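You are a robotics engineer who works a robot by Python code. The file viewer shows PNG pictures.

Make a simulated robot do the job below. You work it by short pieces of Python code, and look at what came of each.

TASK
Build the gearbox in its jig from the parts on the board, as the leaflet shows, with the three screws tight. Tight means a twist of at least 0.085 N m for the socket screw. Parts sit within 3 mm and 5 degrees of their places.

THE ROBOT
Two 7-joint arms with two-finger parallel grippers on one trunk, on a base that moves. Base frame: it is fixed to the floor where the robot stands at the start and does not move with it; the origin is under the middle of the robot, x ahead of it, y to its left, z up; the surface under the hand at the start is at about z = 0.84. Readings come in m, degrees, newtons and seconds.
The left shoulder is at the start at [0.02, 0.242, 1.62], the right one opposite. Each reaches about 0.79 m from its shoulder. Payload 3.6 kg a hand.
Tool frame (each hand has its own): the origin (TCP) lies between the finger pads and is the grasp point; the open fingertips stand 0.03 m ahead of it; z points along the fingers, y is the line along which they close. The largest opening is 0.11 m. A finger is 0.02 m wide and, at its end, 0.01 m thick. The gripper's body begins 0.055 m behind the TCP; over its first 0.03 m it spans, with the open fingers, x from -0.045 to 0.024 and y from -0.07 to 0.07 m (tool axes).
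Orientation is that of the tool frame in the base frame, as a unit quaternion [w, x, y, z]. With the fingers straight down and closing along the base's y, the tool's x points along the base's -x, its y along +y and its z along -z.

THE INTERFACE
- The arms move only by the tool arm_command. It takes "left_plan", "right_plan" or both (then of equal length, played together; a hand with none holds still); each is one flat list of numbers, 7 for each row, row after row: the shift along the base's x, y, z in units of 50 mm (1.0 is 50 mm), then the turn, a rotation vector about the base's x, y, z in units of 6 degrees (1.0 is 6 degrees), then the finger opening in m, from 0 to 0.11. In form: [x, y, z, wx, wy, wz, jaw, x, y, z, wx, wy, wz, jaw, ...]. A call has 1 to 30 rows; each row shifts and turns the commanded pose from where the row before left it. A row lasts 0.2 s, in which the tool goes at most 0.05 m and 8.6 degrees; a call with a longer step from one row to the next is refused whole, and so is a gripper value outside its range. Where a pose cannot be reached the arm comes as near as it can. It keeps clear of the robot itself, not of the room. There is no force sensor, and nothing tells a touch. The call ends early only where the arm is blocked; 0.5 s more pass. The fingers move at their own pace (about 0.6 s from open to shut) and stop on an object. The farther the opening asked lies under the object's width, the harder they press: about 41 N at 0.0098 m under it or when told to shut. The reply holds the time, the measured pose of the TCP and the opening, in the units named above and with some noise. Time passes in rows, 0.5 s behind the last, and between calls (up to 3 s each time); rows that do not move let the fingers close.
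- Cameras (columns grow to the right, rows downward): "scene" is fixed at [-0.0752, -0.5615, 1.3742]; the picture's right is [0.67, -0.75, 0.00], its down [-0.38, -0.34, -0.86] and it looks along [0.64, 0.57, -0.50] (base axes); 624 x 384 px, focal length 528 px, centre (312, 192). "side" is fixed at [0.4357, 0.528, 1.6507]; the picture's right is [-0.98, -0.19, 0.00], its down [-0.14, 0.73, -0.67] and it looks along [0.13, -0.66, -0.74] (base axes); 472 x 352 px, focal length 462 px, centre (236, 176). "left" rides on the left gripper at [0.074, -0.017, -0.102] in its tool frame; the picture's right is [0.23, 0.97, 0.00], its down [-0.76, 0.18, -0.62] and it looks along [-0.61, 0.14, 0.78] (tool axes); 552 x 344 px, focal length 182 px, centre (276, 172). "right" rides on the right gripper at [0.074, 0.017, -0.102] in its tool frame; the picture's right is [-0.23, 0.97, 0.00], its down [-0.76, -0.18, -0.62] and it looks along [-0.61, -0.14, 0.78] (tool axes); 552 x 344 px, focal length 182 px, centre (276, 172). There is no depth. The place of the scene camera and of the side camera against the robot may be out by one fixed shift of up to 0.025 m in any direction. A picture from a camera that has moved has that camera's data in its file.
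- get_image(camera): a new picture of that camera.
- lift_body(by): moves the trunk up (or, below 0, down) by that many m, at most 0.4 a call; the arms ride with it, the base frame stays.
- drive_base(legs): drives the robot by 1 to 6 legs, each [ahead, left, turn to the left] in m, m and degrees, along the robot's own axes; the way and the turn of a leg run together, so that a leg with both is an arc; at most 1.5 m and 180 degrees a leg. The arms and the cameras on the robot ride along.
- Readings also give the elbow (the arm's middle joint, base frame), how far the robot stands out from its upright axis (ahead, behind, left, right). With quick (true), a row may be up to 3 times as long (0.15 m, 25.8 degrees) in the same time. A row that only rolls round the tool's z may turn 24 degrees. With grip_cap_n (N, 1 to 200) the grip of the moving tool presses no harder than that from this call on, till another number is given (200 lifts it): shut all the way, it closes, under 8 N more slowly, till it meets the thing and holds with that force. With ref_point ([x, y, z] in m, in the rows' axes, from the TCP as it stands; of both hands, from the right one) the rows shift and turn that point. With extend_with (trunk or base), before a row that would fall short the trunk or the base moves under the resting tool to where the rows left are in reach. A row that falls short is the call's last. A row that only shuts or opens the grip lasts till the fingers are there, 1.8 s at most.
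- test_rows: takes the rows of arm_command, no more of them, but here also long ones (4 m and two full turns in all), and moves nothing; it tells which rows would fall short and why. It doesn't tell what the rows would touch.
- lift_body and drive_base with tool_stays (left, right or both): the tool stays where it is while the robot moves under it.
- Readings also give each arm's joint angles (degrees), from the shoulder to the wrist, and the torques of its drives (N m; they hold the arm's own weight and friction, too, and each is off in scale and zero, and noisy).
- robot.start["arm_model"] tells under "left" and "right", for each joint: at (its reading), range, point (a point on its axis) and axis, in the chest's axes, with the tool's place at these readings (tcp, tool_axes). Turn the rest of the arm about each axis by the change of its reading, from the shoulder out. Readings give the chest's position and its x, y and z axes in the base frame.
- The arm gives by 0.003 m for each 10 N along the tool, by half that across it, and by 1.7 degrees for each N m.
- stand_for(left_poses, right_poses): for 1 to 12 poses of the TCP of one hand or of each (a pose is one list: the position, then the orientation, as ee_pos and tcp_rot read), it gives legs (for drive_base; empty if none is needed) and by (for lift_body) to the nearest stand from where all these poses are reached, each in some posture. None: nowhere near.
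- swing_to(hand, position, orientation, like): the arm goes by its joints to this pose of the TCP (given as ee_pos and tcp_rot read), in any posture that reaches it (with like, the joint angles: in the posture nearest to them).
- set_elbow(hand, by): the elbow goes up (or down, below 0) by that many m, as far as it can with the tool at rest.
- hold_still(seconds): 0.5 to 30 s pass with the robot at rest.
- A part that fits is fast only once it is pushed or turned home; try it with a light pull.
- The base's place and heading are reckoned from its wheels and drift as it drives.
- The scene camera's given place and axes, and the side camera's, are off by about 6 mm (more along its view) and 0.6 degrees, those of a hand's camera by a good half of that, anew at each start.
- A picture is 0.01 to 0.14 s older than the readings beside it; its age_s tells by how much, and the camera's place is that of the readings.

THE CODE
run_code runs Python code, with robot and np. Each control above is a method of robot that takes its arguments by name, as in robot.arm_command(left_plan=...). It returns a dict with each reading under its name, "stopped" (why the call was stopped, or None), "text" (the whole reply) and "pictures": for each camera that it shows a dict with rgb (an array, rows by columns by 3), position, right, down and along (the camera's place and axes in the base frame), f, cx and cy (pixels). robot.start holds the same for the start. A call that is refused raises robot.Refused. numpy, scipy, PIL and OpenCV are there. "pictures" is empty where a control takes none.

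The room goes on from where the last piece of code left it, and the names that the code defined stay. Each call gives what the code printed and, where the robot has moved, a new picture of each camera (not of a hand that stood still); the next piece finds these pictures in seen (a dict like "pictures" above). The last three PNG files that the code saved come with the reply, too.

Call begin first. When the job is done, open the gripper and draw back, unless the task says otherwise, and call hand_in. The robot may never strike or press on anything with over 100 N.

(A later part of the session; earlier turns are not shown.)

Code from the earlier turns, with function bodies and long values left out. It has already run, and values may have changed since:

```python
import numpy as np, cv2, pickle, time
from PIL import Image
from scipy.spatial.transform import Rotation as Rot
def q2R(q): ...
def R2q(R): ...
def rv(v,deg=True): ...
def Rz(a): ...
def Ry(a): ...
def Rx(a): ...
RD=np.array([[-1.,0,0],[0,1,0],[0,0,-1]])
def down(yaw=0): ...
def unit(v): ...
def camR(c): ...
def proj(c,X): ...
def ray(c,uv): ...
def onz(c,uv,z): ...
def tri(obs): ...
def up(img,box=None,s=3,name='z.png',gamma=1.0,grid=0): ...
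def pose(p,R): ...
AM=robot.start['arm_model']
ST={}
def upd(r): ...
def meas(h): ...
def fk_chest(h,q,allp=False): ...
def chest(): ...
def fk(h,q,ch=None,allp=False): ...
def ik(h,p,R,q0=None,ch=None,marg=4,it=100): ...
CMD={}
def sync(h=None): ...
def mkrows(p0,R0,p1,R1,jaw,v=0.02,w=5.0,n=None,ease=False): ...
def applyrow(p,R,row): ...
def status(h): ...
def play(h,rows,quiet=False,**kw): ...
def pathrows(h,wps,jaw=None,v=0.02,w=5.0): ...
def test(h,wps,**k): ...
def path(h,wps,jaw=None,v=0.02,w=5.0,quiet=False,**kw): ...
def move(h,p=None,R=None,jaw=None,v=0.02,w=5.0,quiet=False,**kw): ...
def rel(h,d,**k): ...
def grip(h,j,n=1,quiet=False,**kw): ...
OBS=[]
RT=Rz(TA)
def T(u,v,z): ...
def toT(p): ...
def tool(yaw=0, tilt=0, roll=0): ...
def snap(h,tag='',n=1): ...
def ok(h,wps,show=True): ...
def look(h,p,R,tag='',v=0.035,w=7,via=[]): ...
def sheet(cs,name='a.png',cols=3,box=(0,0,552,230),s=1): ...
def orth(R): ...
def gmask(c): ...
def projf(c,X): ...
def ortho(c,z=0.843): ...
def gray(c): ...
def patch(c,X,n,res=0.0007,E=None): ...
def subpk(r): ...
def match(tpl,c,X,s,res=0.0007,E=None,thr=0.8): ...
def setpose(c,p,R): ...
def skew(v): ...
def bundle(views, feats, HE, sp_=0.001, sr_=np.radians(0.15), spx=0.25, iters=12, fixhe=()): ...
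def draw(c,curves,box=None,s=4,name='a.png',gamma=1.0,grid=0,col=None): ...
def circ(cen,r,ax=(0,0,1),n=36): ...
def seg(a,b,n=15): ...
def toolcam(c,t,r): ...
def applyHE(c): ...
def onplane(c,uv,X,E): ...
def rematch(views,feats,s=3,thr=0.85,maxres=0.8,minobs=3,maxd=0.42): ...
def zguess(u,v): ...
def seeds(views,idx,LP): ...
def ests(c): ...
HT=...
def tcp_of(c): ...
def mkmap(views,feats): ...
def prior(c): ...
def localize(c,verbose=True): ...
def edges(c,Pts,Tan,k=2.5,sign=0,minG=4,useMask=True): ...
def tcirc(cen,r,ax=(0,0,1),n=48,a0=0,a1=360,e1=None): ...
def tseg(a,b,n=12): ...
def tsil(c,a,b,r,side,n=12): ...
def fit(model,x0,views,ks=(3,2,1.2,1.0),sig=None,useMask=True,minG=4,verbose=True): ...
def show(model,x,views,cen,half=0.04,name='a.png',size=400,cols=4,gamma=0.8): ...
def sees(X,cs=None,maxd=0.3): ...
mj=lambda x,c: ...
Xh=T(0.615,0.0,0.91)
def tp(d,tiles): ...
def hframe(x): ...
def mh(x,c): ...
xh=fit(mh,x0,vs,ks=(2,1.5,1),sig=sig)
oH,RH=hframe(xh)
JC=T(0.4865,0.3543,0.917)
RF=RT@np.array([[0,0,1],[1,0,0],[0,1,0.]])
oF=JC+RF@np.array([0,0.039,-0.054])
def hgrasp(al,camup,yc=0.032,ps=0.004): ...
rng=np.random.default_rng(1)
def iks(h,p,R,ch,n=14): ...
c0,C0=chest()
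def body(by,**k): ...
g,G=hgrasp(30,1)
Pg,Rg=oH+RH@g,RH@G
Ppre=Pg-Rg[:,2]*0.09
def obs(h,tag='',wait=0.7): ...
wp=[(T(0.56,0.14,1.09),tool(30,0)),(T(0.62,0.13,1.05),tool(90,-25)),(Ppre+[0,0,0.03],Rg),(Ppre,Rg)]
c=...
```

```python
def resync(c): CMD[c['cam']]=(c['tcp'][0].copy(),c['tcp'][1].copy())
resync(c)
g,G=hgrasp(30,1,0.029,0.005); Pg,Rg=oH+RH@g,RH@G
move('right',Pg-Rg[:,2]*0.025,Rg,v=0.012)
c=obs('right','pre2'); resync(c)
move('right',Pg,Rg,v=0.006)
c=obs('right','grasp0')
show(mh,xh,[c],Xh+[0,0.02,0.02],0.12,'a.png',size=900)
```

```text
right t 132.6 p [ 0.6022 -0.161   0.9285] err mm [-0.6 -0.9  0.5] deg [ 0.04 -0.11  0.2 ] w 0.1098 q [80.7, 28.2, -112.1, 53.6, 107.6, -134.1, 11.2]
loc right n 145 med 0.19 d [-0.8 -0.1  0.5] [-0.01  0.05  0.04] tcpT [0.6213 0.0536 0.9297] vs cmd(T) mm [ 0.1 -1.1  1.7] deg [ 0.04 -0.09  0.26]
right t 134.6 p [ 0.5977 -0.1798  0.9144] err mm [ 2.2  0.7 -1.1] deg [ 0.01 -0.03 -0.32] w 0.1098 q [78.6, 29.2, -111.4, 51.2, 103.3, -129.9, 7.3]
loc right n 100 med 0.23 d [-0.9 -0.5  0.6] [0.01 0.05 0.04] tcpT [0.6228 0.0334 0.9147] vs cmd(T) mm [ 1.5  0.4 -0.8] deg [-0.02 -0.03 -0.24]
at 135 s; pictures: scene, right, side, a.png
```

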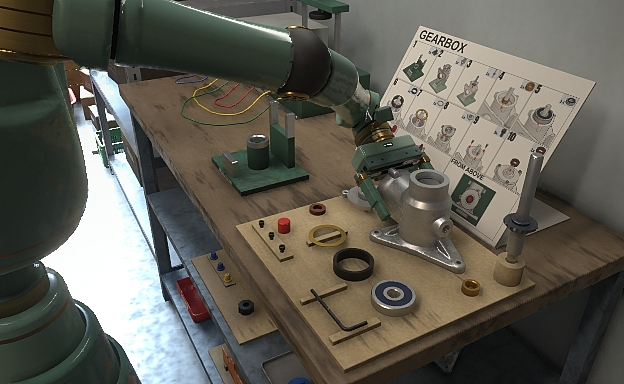

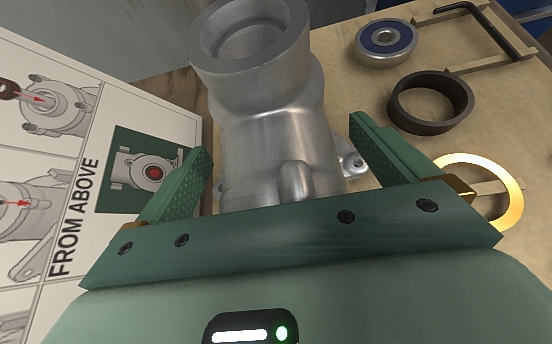

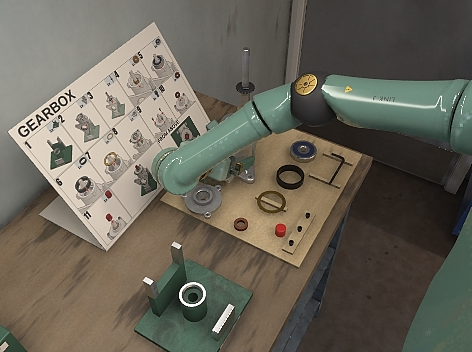

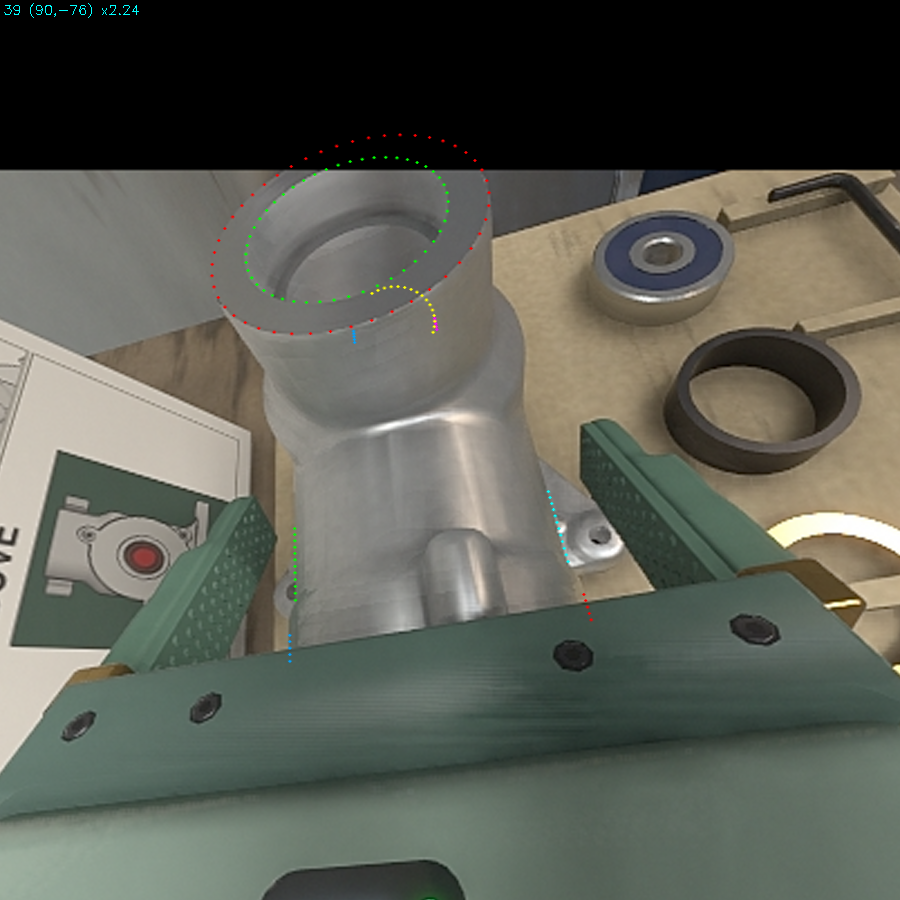

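```python
resync(c); move('right',Pg,Rg,v=0.004)
grip('right',0.085); grip('right',0.0,3)
c1=obs('right','grasp1')
rel('right',[0,0,0.02],v=0.005)
c2=obs('right','grasp2')
print(ST['right_joint torques'])
def mhp(x,c):
    # x: housing pose offset (T frame mm/deg) about reference HREF
    o=HREF[0]+RT@x[:3]; R=rv(RT@x[3:6],False)@HREF[1]; H=lambda a,b,z:o+R@np.array([a,b,z-0.054]); ey=R[:,1]; ez=R[:,2]; out=[]
    if (c['position']-H(0,0,0.1196))@ez>0.01: out+=[tcirc(H(0,0,0.1196),0.0304,ez),tcirc(H(0,0,0.1196),0.0223,ez)]
    for s in(-1,1): out+=[tsil(c,H(0,0,0.098),H(0,0,0.118),0.0304,s,8)]
    for s in(-1,1): out+=[tsil(c,H(0,0.02,0.054),H(0,0.06,0.054),0.0392,s,8)]
    return out
HREF=(oH+RH@[0,0,0.054],RH)
x1=fit(mhp,np.zeros(6),[c1],ks=(3,2,1),sig=[0.002]*3+[0.02]*3)
x2=fit(mhp,x1+[0,0,c2['tcp'][0][2]-c1['tcp'][0][2],0,0,0],[c2],ks=(4,3,2,1),sig=[0.002]*3+[0.02]*3)
a=show(mhp,x1,[c1],Xh+[0,0.02,0.02],0.1,None,size=700);b=show(mhp,x2,[c2],Xh+[0,0.02,0.04],0.1,None,size=700)
Image.fromarray(np.hstack([a,b])).save('a.png')
```

```text
right t 135.9 p [ 0.5942 -0.1793  0.9142] err mm [-1.3  1.2 -1.3] deg [ 0.19 -0.13  0.4 ] w 0.1098 q [78.9, 29.9, -111.6, 53.0, 103.3, -130.2, 8.1]
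right t 136.7 p [ 0.5937 -0.1793  0.9142] err mm [-1.8  1.2 -1.3] deg [-0.    0.05  0.31] w 0.0845 q [78.9, 30.0, -111.6, 53.2, 103.4, -130.3, 8.2]
right t 137.6 p [ 0.5942 -0.1793  0.914 ] err mm [-1.3  1.2 -1.5] deg [-0.    0.05  0.31] w 0.0825 q [78.8, 29.9, -111.6, 52.9, 103.3, -130.2, 8.0]
loc right n 93 med 0.21 d [ 0.1 -0.6  1.1] [-0.04 -0.04 -0.  ] tcpT [0.6209 0.0333 0.9153] vs cmd(T) mm [-0.4  0.2 -0.2] deg [-0.01 -0.03  0.32]
right t 139.5 p [ 0.5941 -0.1806  0.934 ] err mm [-1.4 -0.1 -1.5] deg [ 0.17 -0.02  0.24] w 0.0823 q [81.6, 32.2, -111.9, 57.8, 106.6, -134.2, 11.3]
loc right n 108 med 0.19 d [-0.3  0.2  0.3] [ 0.03 -0.04  0.04] tcpT [0.6208 0.0326 0.9344] vs cmd(T) mm [-0.6 -0.4 -1.1] deg [0.06 0.03 0.29]
[20.31, 1.8, 4.75, -2.03, -1.48, -2.15, -0.02]
fit [-0.0003  0.0019  0.0006  0.0122 -0.003  -0.    ] sd [0.0001 0.0002 0.0001 0.0015 0.0018 0.02  ] n 77 med 0.22
fit [ 0.0008  0.0009  0.0206  0.0202 -0.0108 -0.    ] sd [0.0002 0.0003 0.0001 0.0025 0.0027 0.02  ] n 35 med 0.39
at 140 s; pictures: scene, right, side, a.png
```

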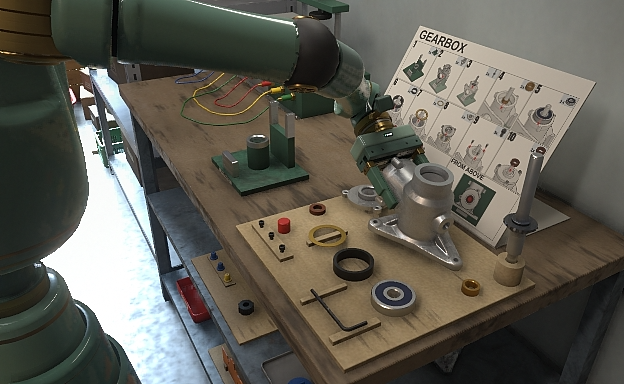

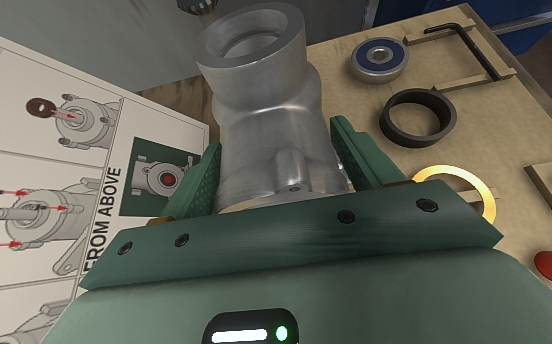

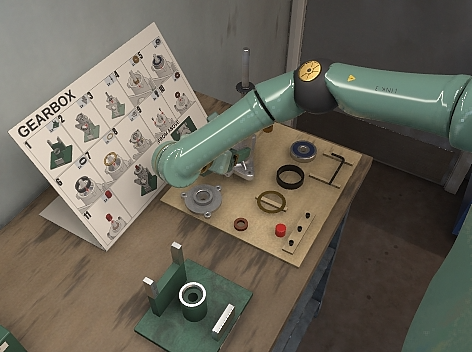

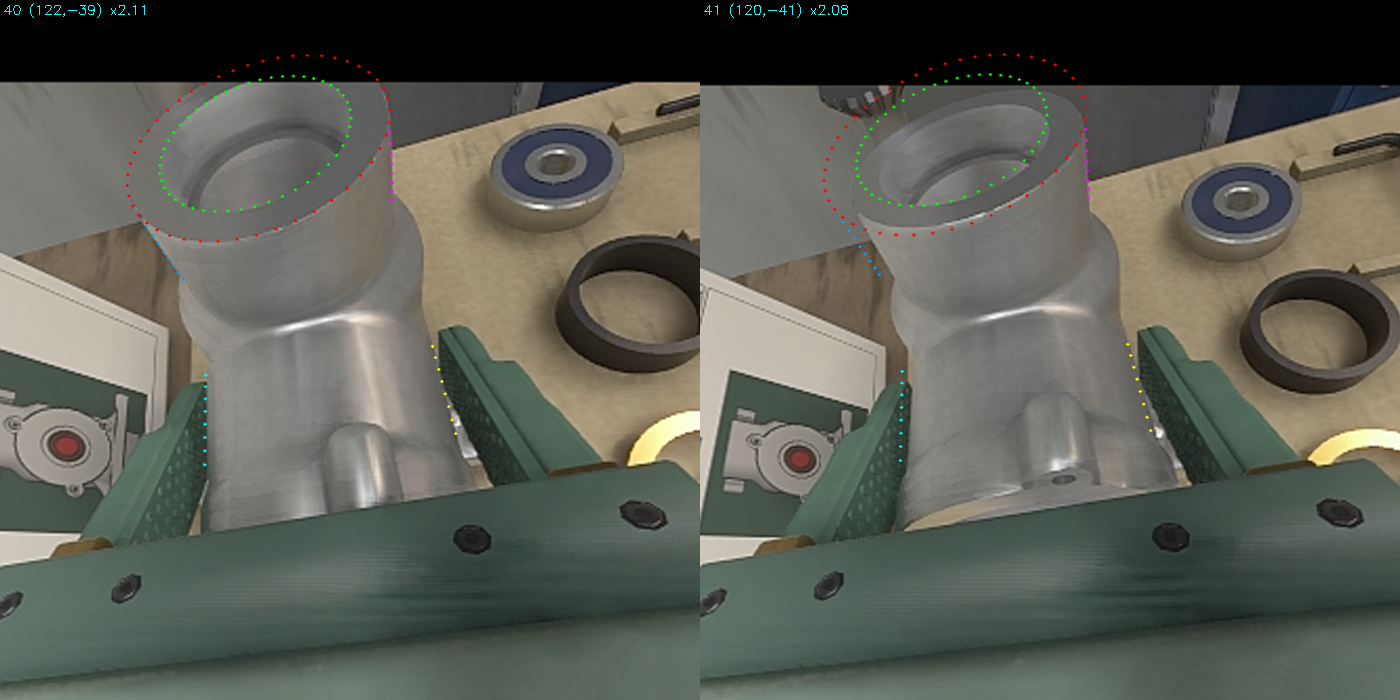

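```python
rel('right',[0,0,-0.0195],v=0.003)
c3=obs('right','down')
x3=fit(mhp,x1,[c3],ks=(4,3,2,1),sig=[0.002]*3+[0.02]*3)
show(mhp,x3,[c3],Xh+[0,0.02,0.02],0.1,'a.png',size=700)
```

```text
right t 142.1 p [ 0.5949 -0.1819  0.9149] err mm [-0.6 -1.4 -1.1] deg [0.02 0.18 0.23] w 0.0823 q [78.8, 30.1, -111.2, 53.2, 103.4, -130.9, 8.3]
loc right n 98 med 0.26 d [-0.2  0.8  1.1] [-0.01  0.05  0.02] tcpT [0.6206 0.0323 0.9156] vs cmd(T) mm [-0.7 -0.7 -0.4] deg [-0.03  0.22  0.37]
fit [-0.0008  0.0008  0.0006  0.01    0.0014  0.    ] sd [0.0001 0.0002 0.0001 0.0015 0.0018 0.02  ] n 77 med 0.21
at 143 s; pictures: scene, right, side, a.png
```

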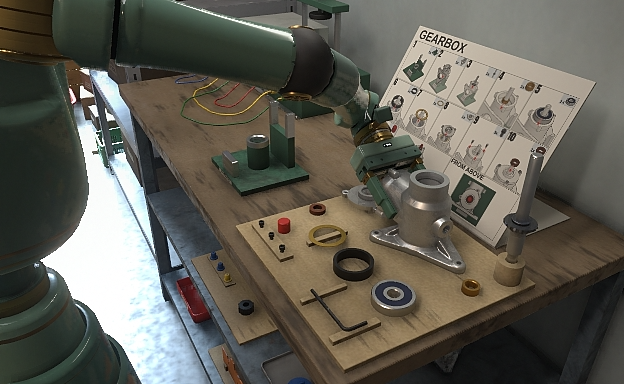

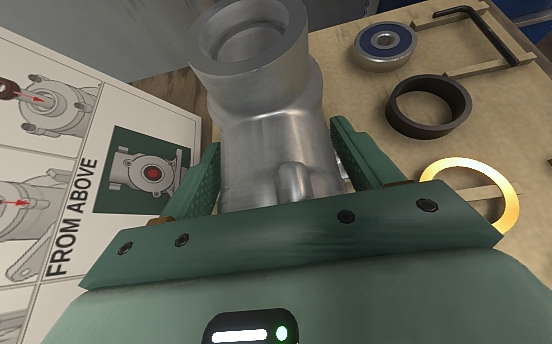

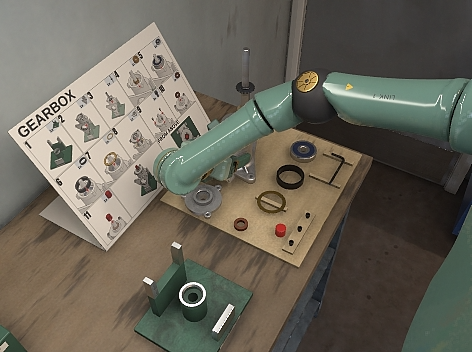

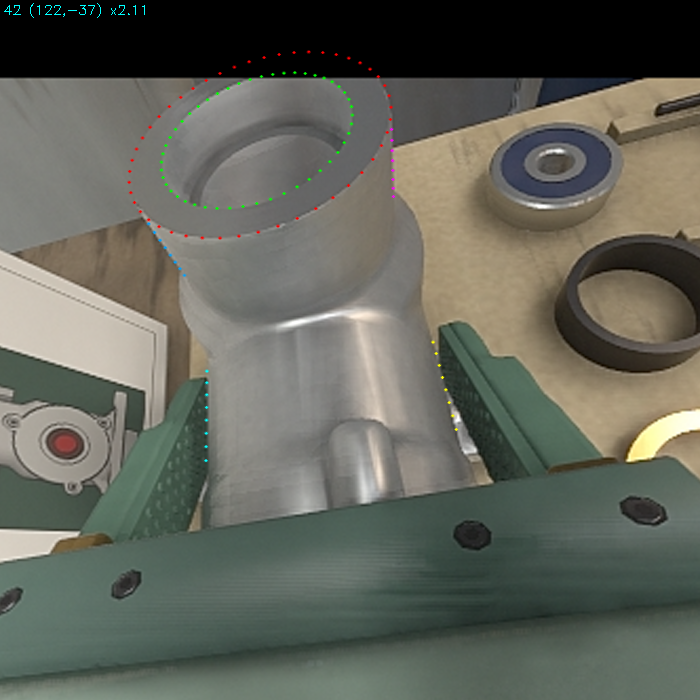

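```python
grip('right',0.11,2)
best=None
for a in(5,8,11,14):
    ar=np.radians(a)
    # foot tip stays on the board
    x=np.array([0,0.0,0.0,ar,0,0]); tipl=np.array([0,-0.099,-0.054]); x[2]=-(rv([a,0,0])@tipl)[2]-0.054
    for dy in(-0.006,0,0.006):
        x[1]=dy; xx=fit(mhp,x,[c2],ks=(5,3,2,1),sig=[0.003]*3+[0.04,0.01,0.01])
```

```text
right t 143.5 p [ 0.5944 -0.1811  0.9155] err mm [-1.1 -0.6 -0.5] deg [-0.02  0.35  0.33] w 0.1094 q [78.7, 30.1, -111.1, 53.1, 103.1, -130.6, 8.0]
fit [-0.0007  0.0012  0.0132  0.1392  0.0032  0.0002] sd [0.0001 0.0002 0.0001 0.0011 0.0014 0.01  ] n 105 med 0.18
fit [-0.0008  0.001   0.0098  0.1148  0.0019  0.0001] sd [0.0002 0.0002 0.0001 0.0017 0.0032 0.01  ] n 50 med 0.22
fit [ 0.0001  0.0073  0.0068  0.1509 -0.0054 -0.0004] sd [0.0002 0.0003 0.0001 0.0025 0.0032 0.01  ] n 36 med 0.25
fit [-0.0009 -0.0001  0.018   0.1158  0.0063  0.0033] sd [0.0002 0.0002 0.0001 0.0023 0.0038 0.0077] n 32 med 0.19
fit [-0.0007  0.0013  0.0133  0.1396  0.0032  0.0002] sd [0.0001 0.0002 0.0001 0.0011 0.0014 0.01  ] n 106 med 0.18
fit [-0.0009 -0.0025  0.0119  0.0478  0.0049  0.0001] sd [0.0001 0.0002 0.0001 0.002  0.0025 0.01  ] n 66 med 0.37
fit [-0.0015 -0.0066  0.019   0.1394 -0.0025  0.0042] sd [0.0002 0.0004 0.0001 0.003  0.0039 0.0074] n 28 med 0.34
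fit [-0.0002  0.0024  0.0203  0.1695 -0.009   0.0038] sd [0.0002 0.0002 0.0001 0.0025 0.0039 0.0095] n 30 med 0.17
fit [-0.0008  0.0027  0.0167  0.166   0.004   0.0003] sd [0.0001 0.0002 0.0001 0.0016 0.0026 0.01  ] n 47 med 0.16
fit [ 0.0003 -0.0057  0.0232  0.2249  0.0036 -0.0064] sd [0.0002 0.0006 0.0001 0.0042 0.0043 0.0068] n 31 med 0.46
fit [-0.0002  0.0054  0.0257  0.2512 -0.0056 -0.0055] sd [0.0002 0.0003 0.0001 0.0023 0.0034 0.006 ] n 27 med 0.26
fit [-0.0013  0.004   0.0234  0.2103  0.012   0.0033] sd [0.0002 0.0002 0.0001 0.0025 0.0029 0.0099] n 26 med 0.16
at 144 s; pictures: scene, right, side
```

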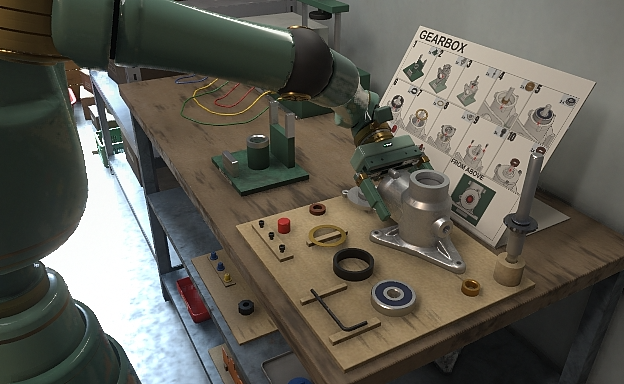

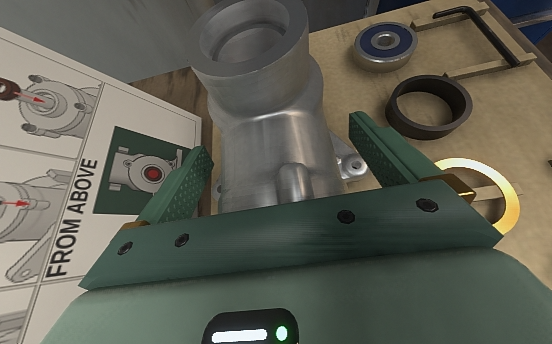

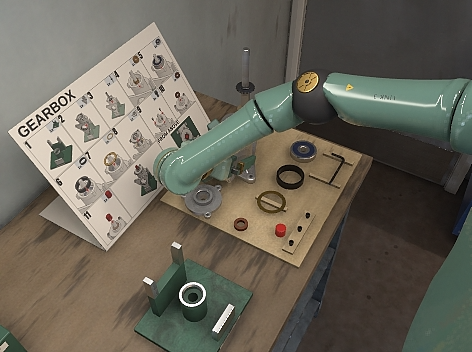

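```python
c=obs('right','open'); print(ST['right_joint torques'])
x4=fit(mhp,x3,[c],ks=(3,2,1),sig=[0.002,0.002,0.0002,0.001,0.001,0.001]); resync(c)
oH2=oH+RT@np.r_[x4[:2],0]
Pg,Rg=oH2+RH@g,RH@G
tipl=np.array([0,-0.1,0.]); tip0=oH2+RH@tipl
def tipup(th):
    s=th/75; R=rv(RH[:,0]*th)@RH
    tip=tip0+T(-0.055*s,0.14*s,0.003*min(1,th/10)); o=tip-R@tipl
    return o+R@g,R@G
wp=[(Pg,Rg)]+[tipup(t) for t in range(5,80,5)]
print(ok('right',wp))
q=np.array(ST['right_joint angles'])
for p,R in wp:
    q,e=ik('right',p,R,q); print(toT(p),toT(p+R@HT['right'][0]),q.round(0),round(e,4))
```

```text
loc right n 94 med 0.22 d [-0.2 -0.1  0.8] [ 0.03  0.03 -0.05] tcpT [0.6208 0.032  0.9156] vs cmd(T) mm [-0.6 -1.  -0.4] deg [-0.07  0.26  0.37]
[16.04, 2.1, 3.94, -1.11, -0.52, -0.74, -0.03]
fit [-0.0007  0.0007  0.0005  0.0097  0.0012  0.0002] sd [0.0001 0.0001 0.0001 0.0008 0.0007 0.0009] n 93 med 0.26
True
[0.6207 0.0337 0.9155] [0.605  0.0839 1.0228] [  79.   30. -111.   53.  104. -131.    8.] 0.0
[0.617  0.0368 0.9296] [0.6014 0.0775 1.0409] [  82.   34. -110.   60.  106. -131.   10.] 0.0
[0.6134 0.0389 0.9431] [0.5979 0.0697 1.0575] [  84.   38. -108.   67.  108. -130.   10.] 0.0
[0.6098 0.04   0.9544] [0.5943 0.0607 1.0711] [  86.   42. -106.   72.  109. -129.   10.] 0.0
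[0.6062 0.0401 0.965 ] [0.5907 0.0505 1.083 ] [  87.   46. -104.   76.  110. -127.    8.] 0.0
[0.6025 0.0393 0.9747] [0.5871 0.0394 1.0932] [  88.   49. -102.   80.  111. -125.    7.] 0.0
[0.5989 0.0377 0.9835] [0.5836 0.0275 1.1015] [  89.   53.  -99.   83.  111. -122.    4.] 0.0
[0.5953 0.0354 0.9913] [0.58   0.0149 1.108 ] [  89.   56.  -97.   86.  112. -119.    1.] 0.0
[0.5917 0.0324 0.998 ] [0.5765 0.0019 1.1125] [  89.   59.  -95.   88.  113. -116.   -2.] 0.0
[0.5881 0.0289 1.0037] [ 0.5729 -0.0115  1.1151] [  89.   63.  -92.   89.  114. -113.   -5.] 0.0
[0.5845 0.025  1.0082] [ 0.5694 -0.025   1.1157] [  88.   66.  -90.   91.  115. -109.   -9.] 0.0
[0.5809 0.0207 1.0116] [ 0.5658 -0.0384  1.1143] [  87.   69.  -88.   91.  117. -106.  -14.] 0.0
[0.5773 0.0162 1.0137] [ 0.5623 -0.0517  1.1109] [  86.   72.  -87.   92.  118. -102.  -18.] 0.0
[0.5737 0.0116 1.0147] [ 0.5587 -0.0645  1.1056] [ 85.  74. -85.  92. 121. -98. -23.] 0.0
[0.5701 0.0069 1.0144] [ 0.5552 -0.0769  1.0983] [ 83.  77. -84.  92. 123. -93. -29.] 0.0
[0.5665 0.0023 1.0129] [ 0.5516 -0.0885  1.0892] [ 81.  79. -84.  91. 127. -89. -35.] 0.0
at 144 s; pictures: scene, side
```

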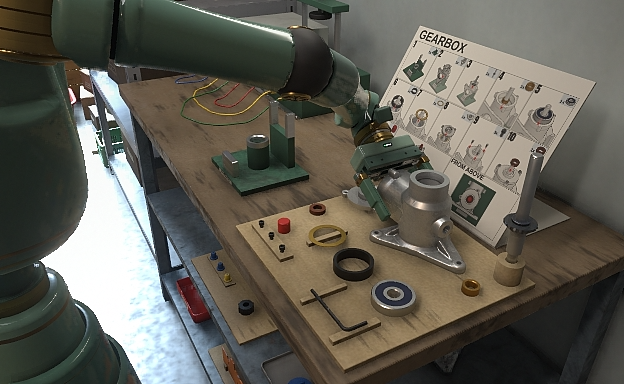

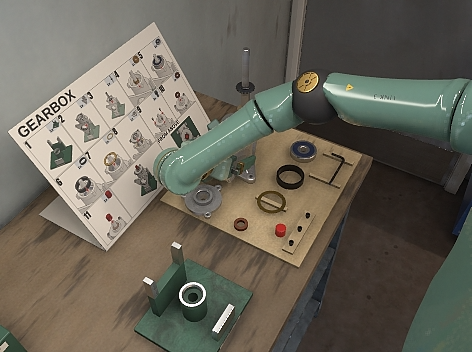

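```python
move('right',Pg,Rg,v=0.004); grip('right',0.086); grip('right',0.0,3)
path('right',[tipup(t) for t in np.arange(1.5,30.1,1.5)],v=0.01,w=1.6)
def inhand(c,rel_,ks=(4,3,2,1),name='a.png',model=None,sig=None):
    global HREF
    p,R=c['tcp']; HREF=(p+R@rel_[0],R@rel_[1])
    x=fit(model or mhp,np.zeros(6),[c],ks=ks,sig=sig or [0.002]*3+[0.03,0.015,0.015])
    o=HREF[0]+RT@x[:3]; Rr=rv(RT@x[3:],False)@HREF[1]
    show(model or mhp,x,[c],o,0.1,name,size=700)
    return R.T@(o-p),R.T@Rr
REL0=(G.T@(np.array([0,0,0.054])-g),G.T)
c=obs('right','tip30'); REL=inhand(c,REL0); print(REL[0]-REL0[0],Rot.from_matrix(REL[1]@REL0[1].T).as_rotvec(degrees=True),ST['right_joint torques'])
```

```text
right t 144.8 p [ 0.5962 -0.1785  0.9135] err mm [ 1.1  1.1 -2. ] deg [ 0.09 -0.48 -0.24] w 0.1094 q [78.7, 30.0, -111.1, 53.1, 103.5, -130.7, 8.9]
right t 145.5 p [ 0.5941 -0.1792  0.9158] err mm [-1.   0.4  0.3] deg [ 0.06 -0.44 -0.18] w 0.0855 q [78.8, 30.1, -111.1, 53.4, 103.5, -130.8, 9.1]
right t 146.9 p [ 0.5943 -0.1801  0.914 ] err mm [-0.8 -0.5 -1.5] deg [ 0.   -0.35 -0.21] w 0.0827 q [78.6, 29.9, -111.0, 52.8, 103.4, -130.7, 8.6]
right t 152.0 p [ 0.5756 -0.1683  0.9809] err mm [-0.4  0.1 -2.6] deg [ 0.03 -0.01 -0.54] w 0.0827 q [88.6, 53.0, -99.0, 83.6, 111.4, -122.7, 5.0]
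loc right n 108 med 0.18 d [-0.3  0.1  0.9] [-0.01 -0.    0.04] tcpT [0.5984 0.0382 0.9831] vs cmd(T) mm [-0.6  0.5 -0.3] deg [ 0.07 -0.06 -0.48]
fit [ 0.0001  0.     -0.0009  0.0306  0.0055  0.0033] sd [0.0001 0.0001 0.0001 0.0015 0.0078 0.0129] n 88 med 0.22
[-0.0004 -0.0001  0.0007] [-0.1835 -1.7525 -0.3195] [17.73, 1.27, 8.59, -0.06, -0.62, -1.19, -0.02]
at 153 s; pictures: scene, right, side, a.png
```

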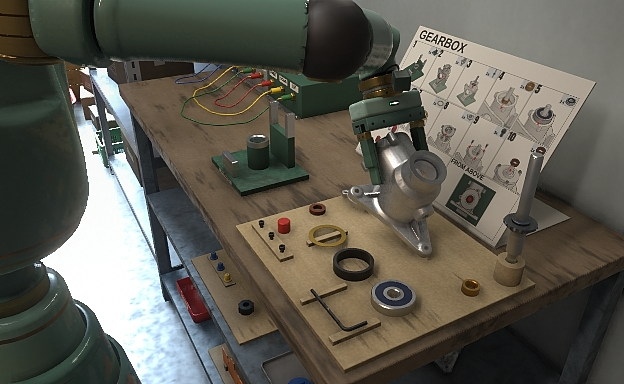

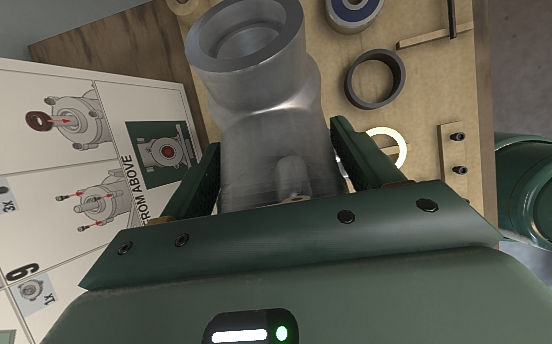

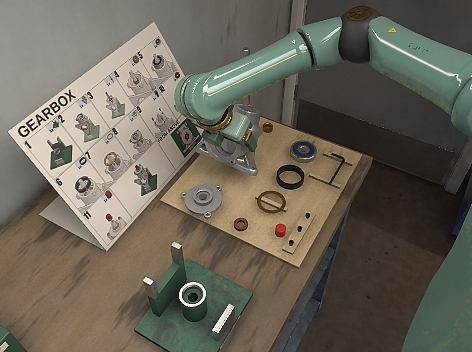

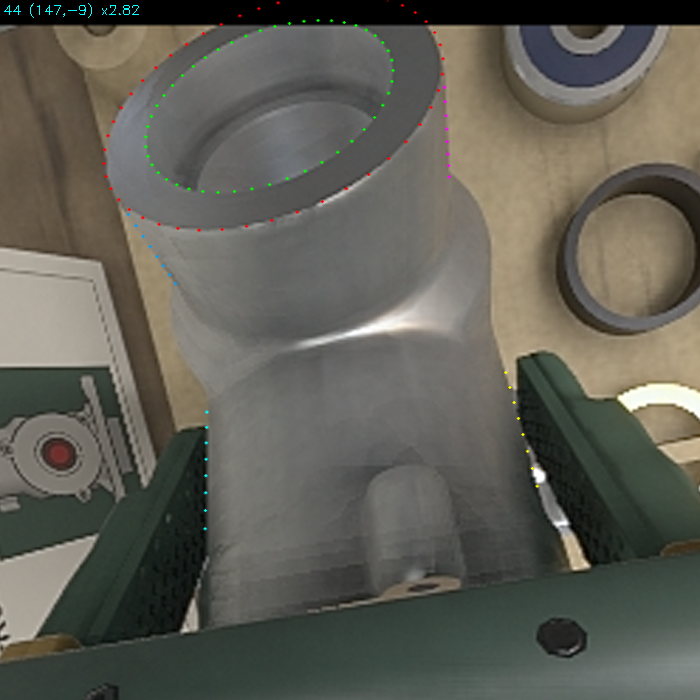

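```python
path('right',[tipup(t) for t in np.arange(31.5,75.1,1.5)],v=0.01,w=1.6)
c=obs('right','tip75'); REL=inhand(c,REL); print(REL[0]-REL0[0],Rot.from_matrix(REL[1]@REL0[1].T).as_rotvec(degrees=True),ST['right_joint torques'])
def toolfor(o,R,rel_): 
    Rt=R@rel_[1].T; return o-Rt@rel_[0],Rt
Rup=rv(RH[:,0]*88)@RH
oc=CMD['right'][0]+CMD['right'][1]@REL[0]; print(toT(oc))
p,R=toolfor(oc+T(-0.01,0.01,0.03),Rup,REL)
if ok('right',[(p,R)]): move('right',p,R,v=0.004,w=1.2)
c=obs('right','up'); REL=inhand(c,REL); print(REL[0]-REL0[0],Rot.from_matrix(REL[1]@REL0[1].T).as_rotvec(degrees=True),ST['right_joint torques'])
```

```text
right t 159.1 p [ 0.5332 -0.1917  1.0121] err mm [-0.3 -1.  -0.8] deg [-0.19  0.25 -0.16] w 0.0824 q [80.6, 79.0, -82.6, 91.1, 126.5, -90.0, -33.8]
loc right n 100 med 0.14 d [-0.2  1.3  0.1] [0.04 0.04 0.05] tcpT [0.5664 0.0033 1.0124] vs cmd(T) mm [-0.2  1.  -0.5] deg [-0.4   0.25 -0.1 ]
fit [ 0.0002  0.002  -0.0035  0.0232 -0.0031 -0.0135] sd [0.0002 0.0001 0.0002 0.0018 0.0146 0.0043] n 69 med 0.36
[-0.0015 -0.0003  0.0047] [ 0.1987 -3.0852  0.3678] [14.18, 3.88, 11.88, 1.01, 0.76, 0.69, 0.0]
[0.5668 0.0029 0.9604]
right t 162.0 p [ 0.5237 -0.1861  1.0409] err mm [-0.8  0.3 -1.1] deg [-0.15  0.47 -0.21] w 0.0824 q [80.4, 83.1, -80.1, 91.6, 136.7, -88.8, -39.9]
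loc right n 129 med 0.12 d [0.3 1.  0.3] [0.04 0.   0.01] tcpT [0.5559 0.0054 1.0407] vs cmd(T) mm [-0.8  2.1 -1.3] deg [-0.36  0.46 -0.16]
fit [-0.0026  0.     -0.0044 -0.0654  0.0016  0.0256] sd [0.0002 0.0001 0.0003 0.003  0.015  0.0036] n 41 med 0.27
[0.0003 0.0022 0.0088] [-0.5363  0.6713 -0.8695] [13.29, 3.97, 12.11, 0.66, 1.28, 1.03, -0.02]
at 163 s; pictures: scene, right, side, a.png
```

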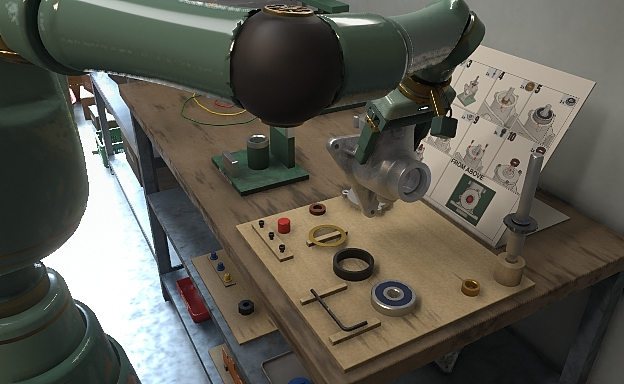

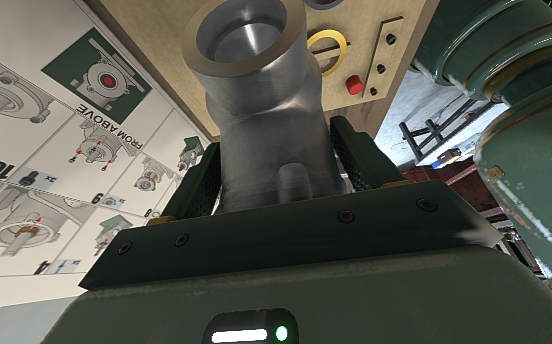

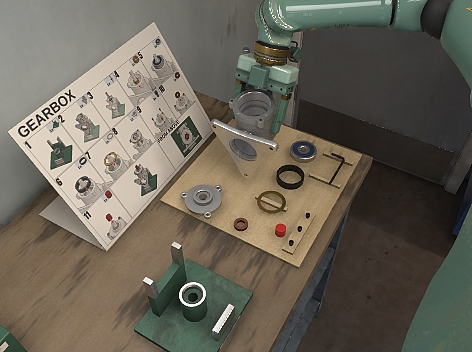

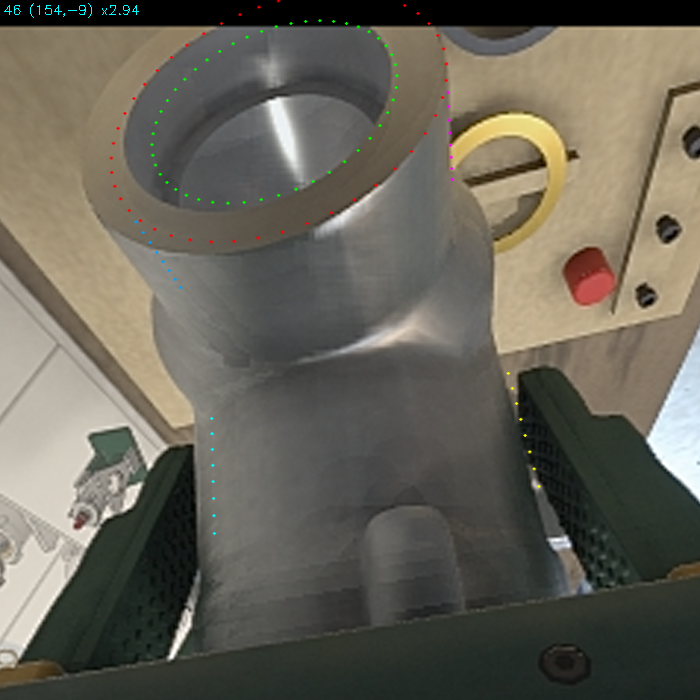

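```python
def score(model,x,views,k=1.0):
    n=0;tot=0
    for c in views:
        for cv in model(x,c):
            uv,nr,gd=edges(c,cv[0],cv[1],k,cv[2] if len(cv)>2 else 0); e=((proj(c,cv[0])-uv)*nr).sum(1); n+=(gd*np.exp(-(e/0.5)**2)).sum(); tot+=len(e)
    return n
def inhand2(c,angs=range(-6,12,2),name='a.png'):
    global HREF
    p,R=c['tcp']; res=[]
    for a in angs:
        piv=REL0[0]+REL0[1]@np.array([0,0.051,0]); Ra=Ry(a); rl=(piv+Ra@(REL0[0]-piv),Ra@REL0[1])
        HREF=(p+R@rl[0],R@rl[1]); x=fit(mhp,np.zeros(6),[c],ks=(3,2,1),sig=[0.001]*3+[0.02]*3,verbose=False)
        res.append((score(mhp,x,[c]),x,HREF))
    s,x,HREF=max(res,key=lambda t:t[0]); o=HREF[0]+RT@x[:3]; Rr=rv(RT@x[3:],False)@HREF[1]
    show(mhp,x,[c],o,0.1,name,size=700); rl=(R.T@(o-p),R.T@Rr)
    print('score',[round(t[0]) for t in res],'rel',rl[0]-REL0[0],Rot.from_matrix(rl[1]@REL0[1].T).as_rotvec(degrees=True),'centre',toT(o),'bore axis',toT(Rr[:,1]),'neck',toT(Rr[:,2]))
    return rl
inhand2(OBS[-2],name='b.png'); REL=inhand2(OBS[-1])
```

```text
score [83, 83, 39, 19, 16, 18, 14, 13, 8] rel [-0.0042 -0.0001  0.0038] [-0.0121 -6.2045 -0.0238] centre [0.5663 0.0059 0.9615] bore axis [0.0038 0.1597 0.9872] neck [ 0.0044 -0.9872  0.1597]
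score [20, 32, 45, 58, 58, 58, 18, 19, 13] rel [0.002  0.0001 0.0001] [-0.1543  2.1806 -0.247 ] centre [0.5553 0.0096 0.9918] bore axis [0.0071 0.1326 0.9911] neck [ 0.0156 -0.9911  0.1325]
at 163 s; pictures: b.png, a.png
```

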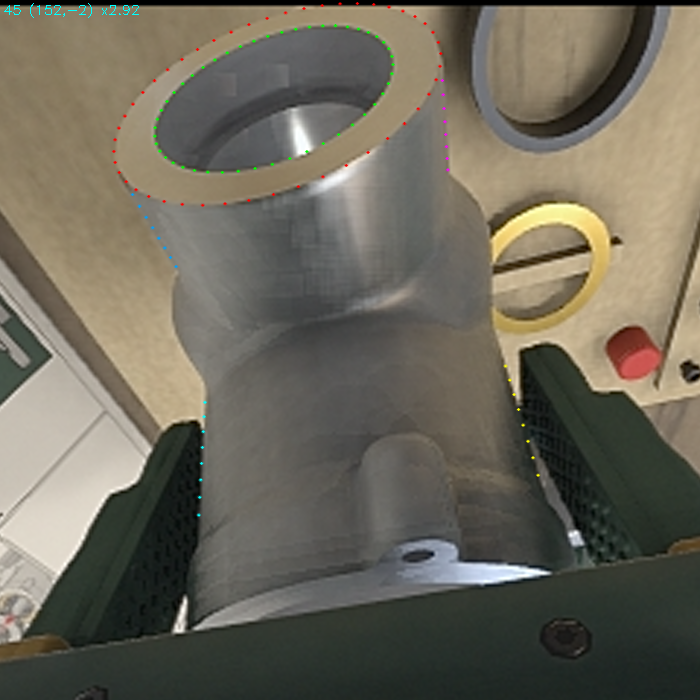

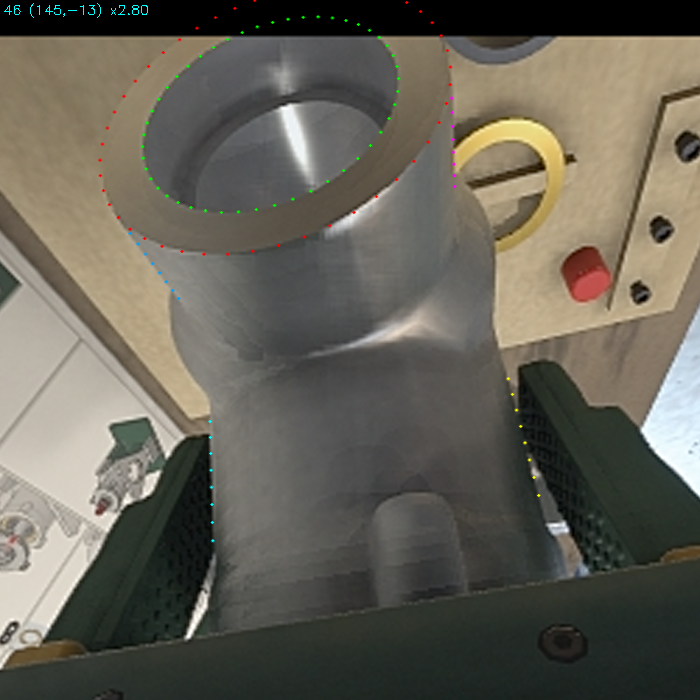

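```python
resync(c)
rel('right',[0,0,0.03],v=0.01)
r=body(0.10)
RJ=RT@Rz(0.5)
p0,R0=CMD['right']; print(toT(p0))
Rt_end=RJ@Ry(25)@Rz(180)@RD
print(toT(Rt_end[:,2]),toT(Rt_end[:,0]),Rot.from_matrix(Rt_end@R0.T).as_rotvec(degrees=True))
wp=[(T(0.52,0.12,1.14),Rz(45)@R0),(T(0.48,0.25,1.11),Rt_end),(T(0.48,0.354,1.09),Rt_end),(T(0.495,0.354,1.0),Rt_end)]
print(ok('right',wp))
q=np.array(ST['right_joint angles'])
for p,R in wp:
    q,e=ik('right',p,R,q); print(q.round(0),round(e,4))
```

```text
right t 163.8 p [ 0.5252 -0.1848  1.0706] err mm [ 0.7 -0.7 -0.1] deg [ 0.04 -0.1   0.01] w 0.0824 q [83.0, 83.5, -77.8, 92.1, 139.2, -94.5, -35.8]
None chest [0.1067, 0.2726, 1.3504] [-0.466, 0.297]
left t 165.5 p [0.5149 0.454  1.1911] err mm [0.4 2.2 1.1] deg [ 0.37 -0.1  -0.03] w 0.1097 q [89.2, 53.6, -82.3, 122.3, 109.3, -93.3, 57.0]
right t 165.5 p [ 0.5242 -0.1859  1.1699] err mm [-0.3 -1.8 -0.8] deg [ 0.2  -0.13  0.02] w 0.0824 q [60.6, 78.3, -52.9, 87.7, 137.5, -102.0, -31.6]
[0.5559 0.0054 1.1707]
[-0.4226 -0.0037 -0.9063] [ 0.9063  0.0079 -0.4226] [ 0.6665 -0.2668 89.9555]
True
[  64.   60.  -57.   89.  143. -122.  -46.] 0.0
[  69.   35.  -65.   82.  146. -140.  -59.] 0.0
[  70.   16.  -64.   64.  137. -138.  -62.] 0.0
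[  61.    8.  -56.   47.  115. -131.  -81.] 0.0001
at 165 s; pictures: scene, right, left, side
```

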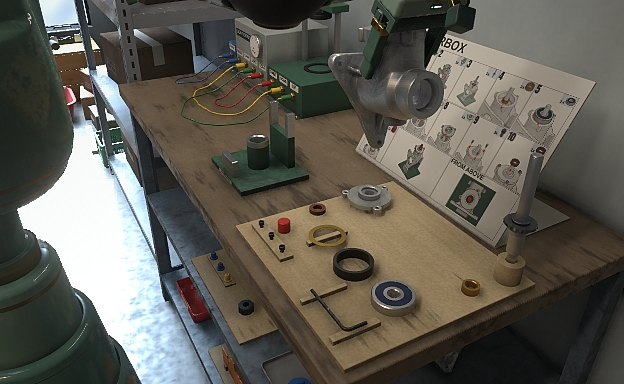

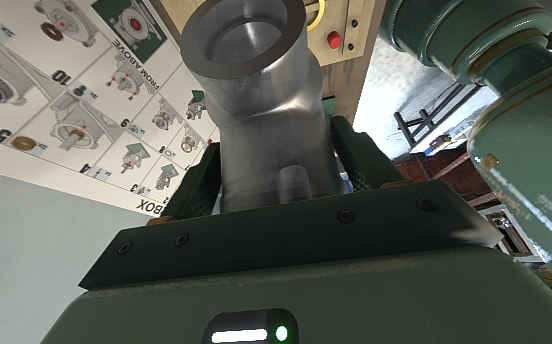

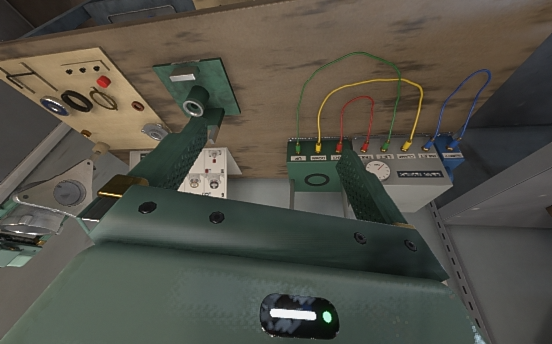

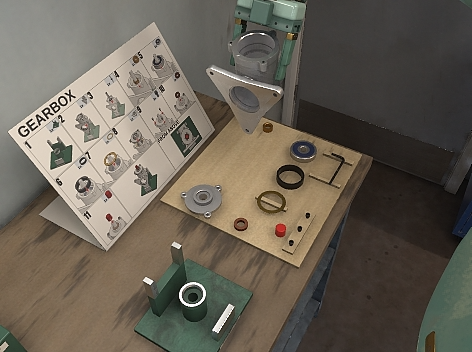

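```python
wp=[(T(0.52,0.12,1.15),Rz(45)@R0),(T(0.48,0.25,1.12),Rt_end),(T(0.478,0.354,1.11),Rt_end)]
path('right',wp,v=0.01,w=3)
wl=[(T(0.36,0.56,1.08),tool(-45,45)),(T(0.42,0.50,0.98),tool(-65,70))]
if ok('left',wl): path('left',wl,v=0.025,w=5)
cl=obs('left','h'); cr=obs('right','h'); resync(cr); REL=inhand2(cr,range(-4,8,2))
up(cl,(150,0,450,220),4,'b.png')
```

```text
right t 174.6 p [0.5664 0.1699 1.1092] err mm [-3.6 -0.3 -0.8] deg [ 0.15  0.06 -0.21] w 0.0823 q [72.9, 18.2, -67.5, 67.2, 141.5, -136.6, -59.9]
left t 178.5 p [0.5653 0.3296 0.9809] err mm [0.2 2.4 0.9] deg [-0.    0.25 -0.22] w 0.1097 q [39.2, 28.6, -57.5, 71.6, 136.4, -57.1, -74.3]
loc left n 51 med 0.29 d [-0.6 -1.1  0.9] [-0.02 -0.01 -0.01] tcpT [0.4188 0.5    0.9821] vs cmd(T) mm [-1.2  0.   2.1] deg [-0.11 -0.1   0.07]
loc right n 41 med 0.23 d [-0.3 -0.1  0.4] [-0.01  0.04  0.  ] tcpT [0.4748 0.3526 1.1095] vs cmd(T) mm [-3.2 -1.4 -0.5] deg [ 0.08  0.14 -0.17]
score [16, 29, 38, 50, 51, 51] rel [ 0.0035 -0.0002 -0.0013] [-0.0575  4.2557 -0.0886] centre [0.472  0.3529 1.0613] bore axis [-0.1584 -0.0023  0.9874] neck [0.9874 0.0073 0.1584]
at 180 s; pictures: scene, right, left, side, a.png, b.png
```

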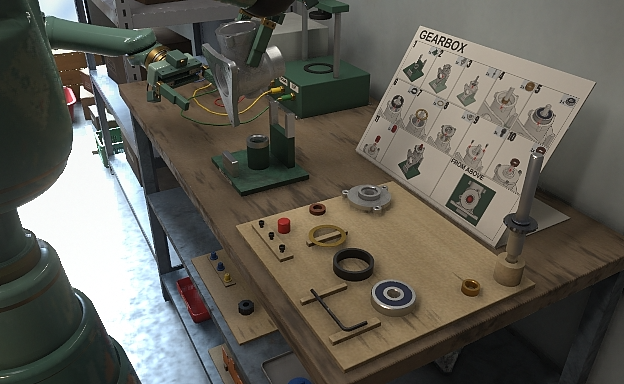

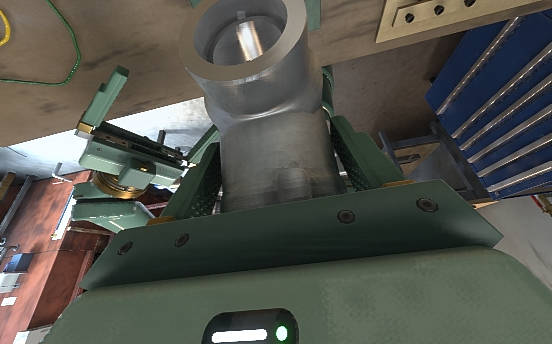

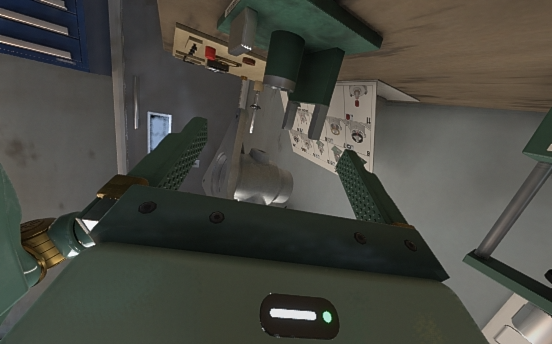

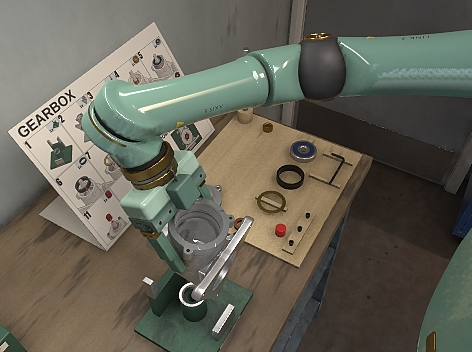

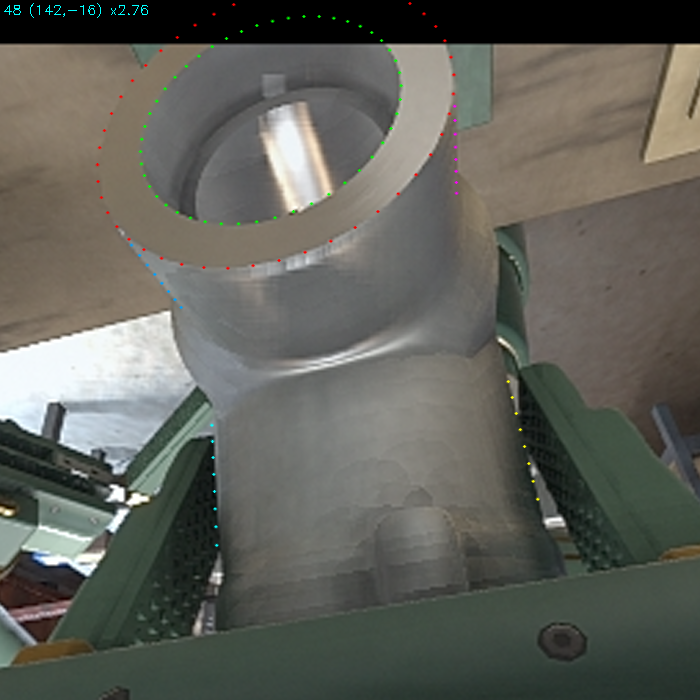

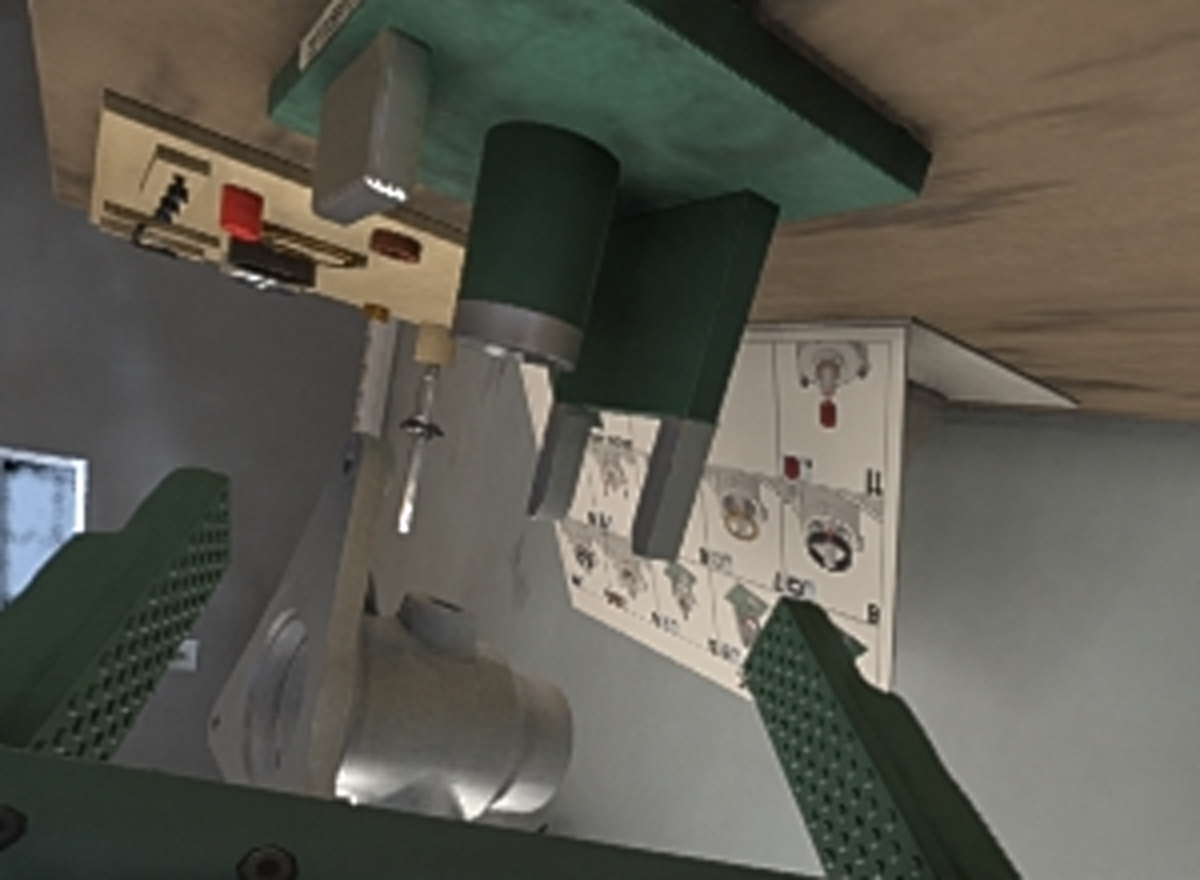

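```python
def hstate(c,rl): p,R=c['tcp']; return p+R@rl[0],R@rl[1]
def mboss(x,c):
    o=HREF[0]+RT@x[:3]; R=HREF[1]; ey=R[:,1]; H=lambda a,b,z:o+R@np.array([a,b,z]); out=[]
    for s in(-1,1): out+=[tsil(c,H(0,-0.040,0),H(0,-0.048,0),0.0165,s,6)]
    out+=[tcirc(H(0,-0.0495,0),0.016,ey,24),tcirc(H(0,0,0.0656),0.0304,R[:,2],30),tcirc(JC,0.0232),tcirc(H(0,0.0838,0),0.041,ey)]
    out+=[tseg(H(0,-0.1,-0.054),H(0,-0.1,-0.044),3)]
    return out
o,R=hstate(cr,REL); b=o-0.0495*R[:,1]
rel('right',np.r_[(JC-b)[:2],0],v=0.005); rel('right',[0,0,0.948-b[2]],v=0.008)
cr=obs('right','h'); cl=obs('left','h'); resync(cr); REL=inhand2(cr,range(0,8,2))
HREF=hstate(cr,REL); print('boss',toT(HREF[0]-0.0495*HREF[1][:,1]))
show(mboss,np.zeros(3),[cl],JC+[0,0,0.03],0.1,'b.png',size=1000,gamma=0.6)
```

```text
right t 180.8 p [0.5751 0.1702 1.1085] err mm [ 1.9  1.3 -1. ] deg [ 0.04 -0.05  0.07] w 0.0823 q [73.3, 16.9, -67.3, 64.0, 141.2, -137.3, -61.5]
right t 183.0 p [0.5744 0.1688 1.0445] err mm [ 1.2 -0.1 -0.6] deg [ 0.04 -0.05  0.07] w 0.0823 q [65.9, 14.2, -63.9, 58.8, 128.6, -132.0, -70.7]
loc right n 92 med 0.28 d [-0.5 -0.   0.7] [-0.    0.07  0.03] tcpT [0.4825 0.3551 1.0458] vs cmd(T) mm [1.1 1.2 0.7] deg [-0.03  0.02  0.02]
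loc left n 24 med 0.36 d [-0.5 -1.1  0.9] [-0.02 -0.01  0.  ] tcpT [0.4189 0.5001 0.9821] vs cmd(T) mm [-1.1  0.1  2.1] deg [-0.11 -0.1   0.09]
score [40, 54, 54, 54] rel [ 0.0039  0.0002 -0.001 ] [-0.2305  4.9034 -0.3689] centre [0.4801 0.3549 0.9971] bore axis [-0.1693 -0.002   0.9856] neck [0.9855 0.0133 0.1693]
boss [0.4884 0.355  0.9483]
at 184 s; pictures: scene, right, side, a.png, b.png
```

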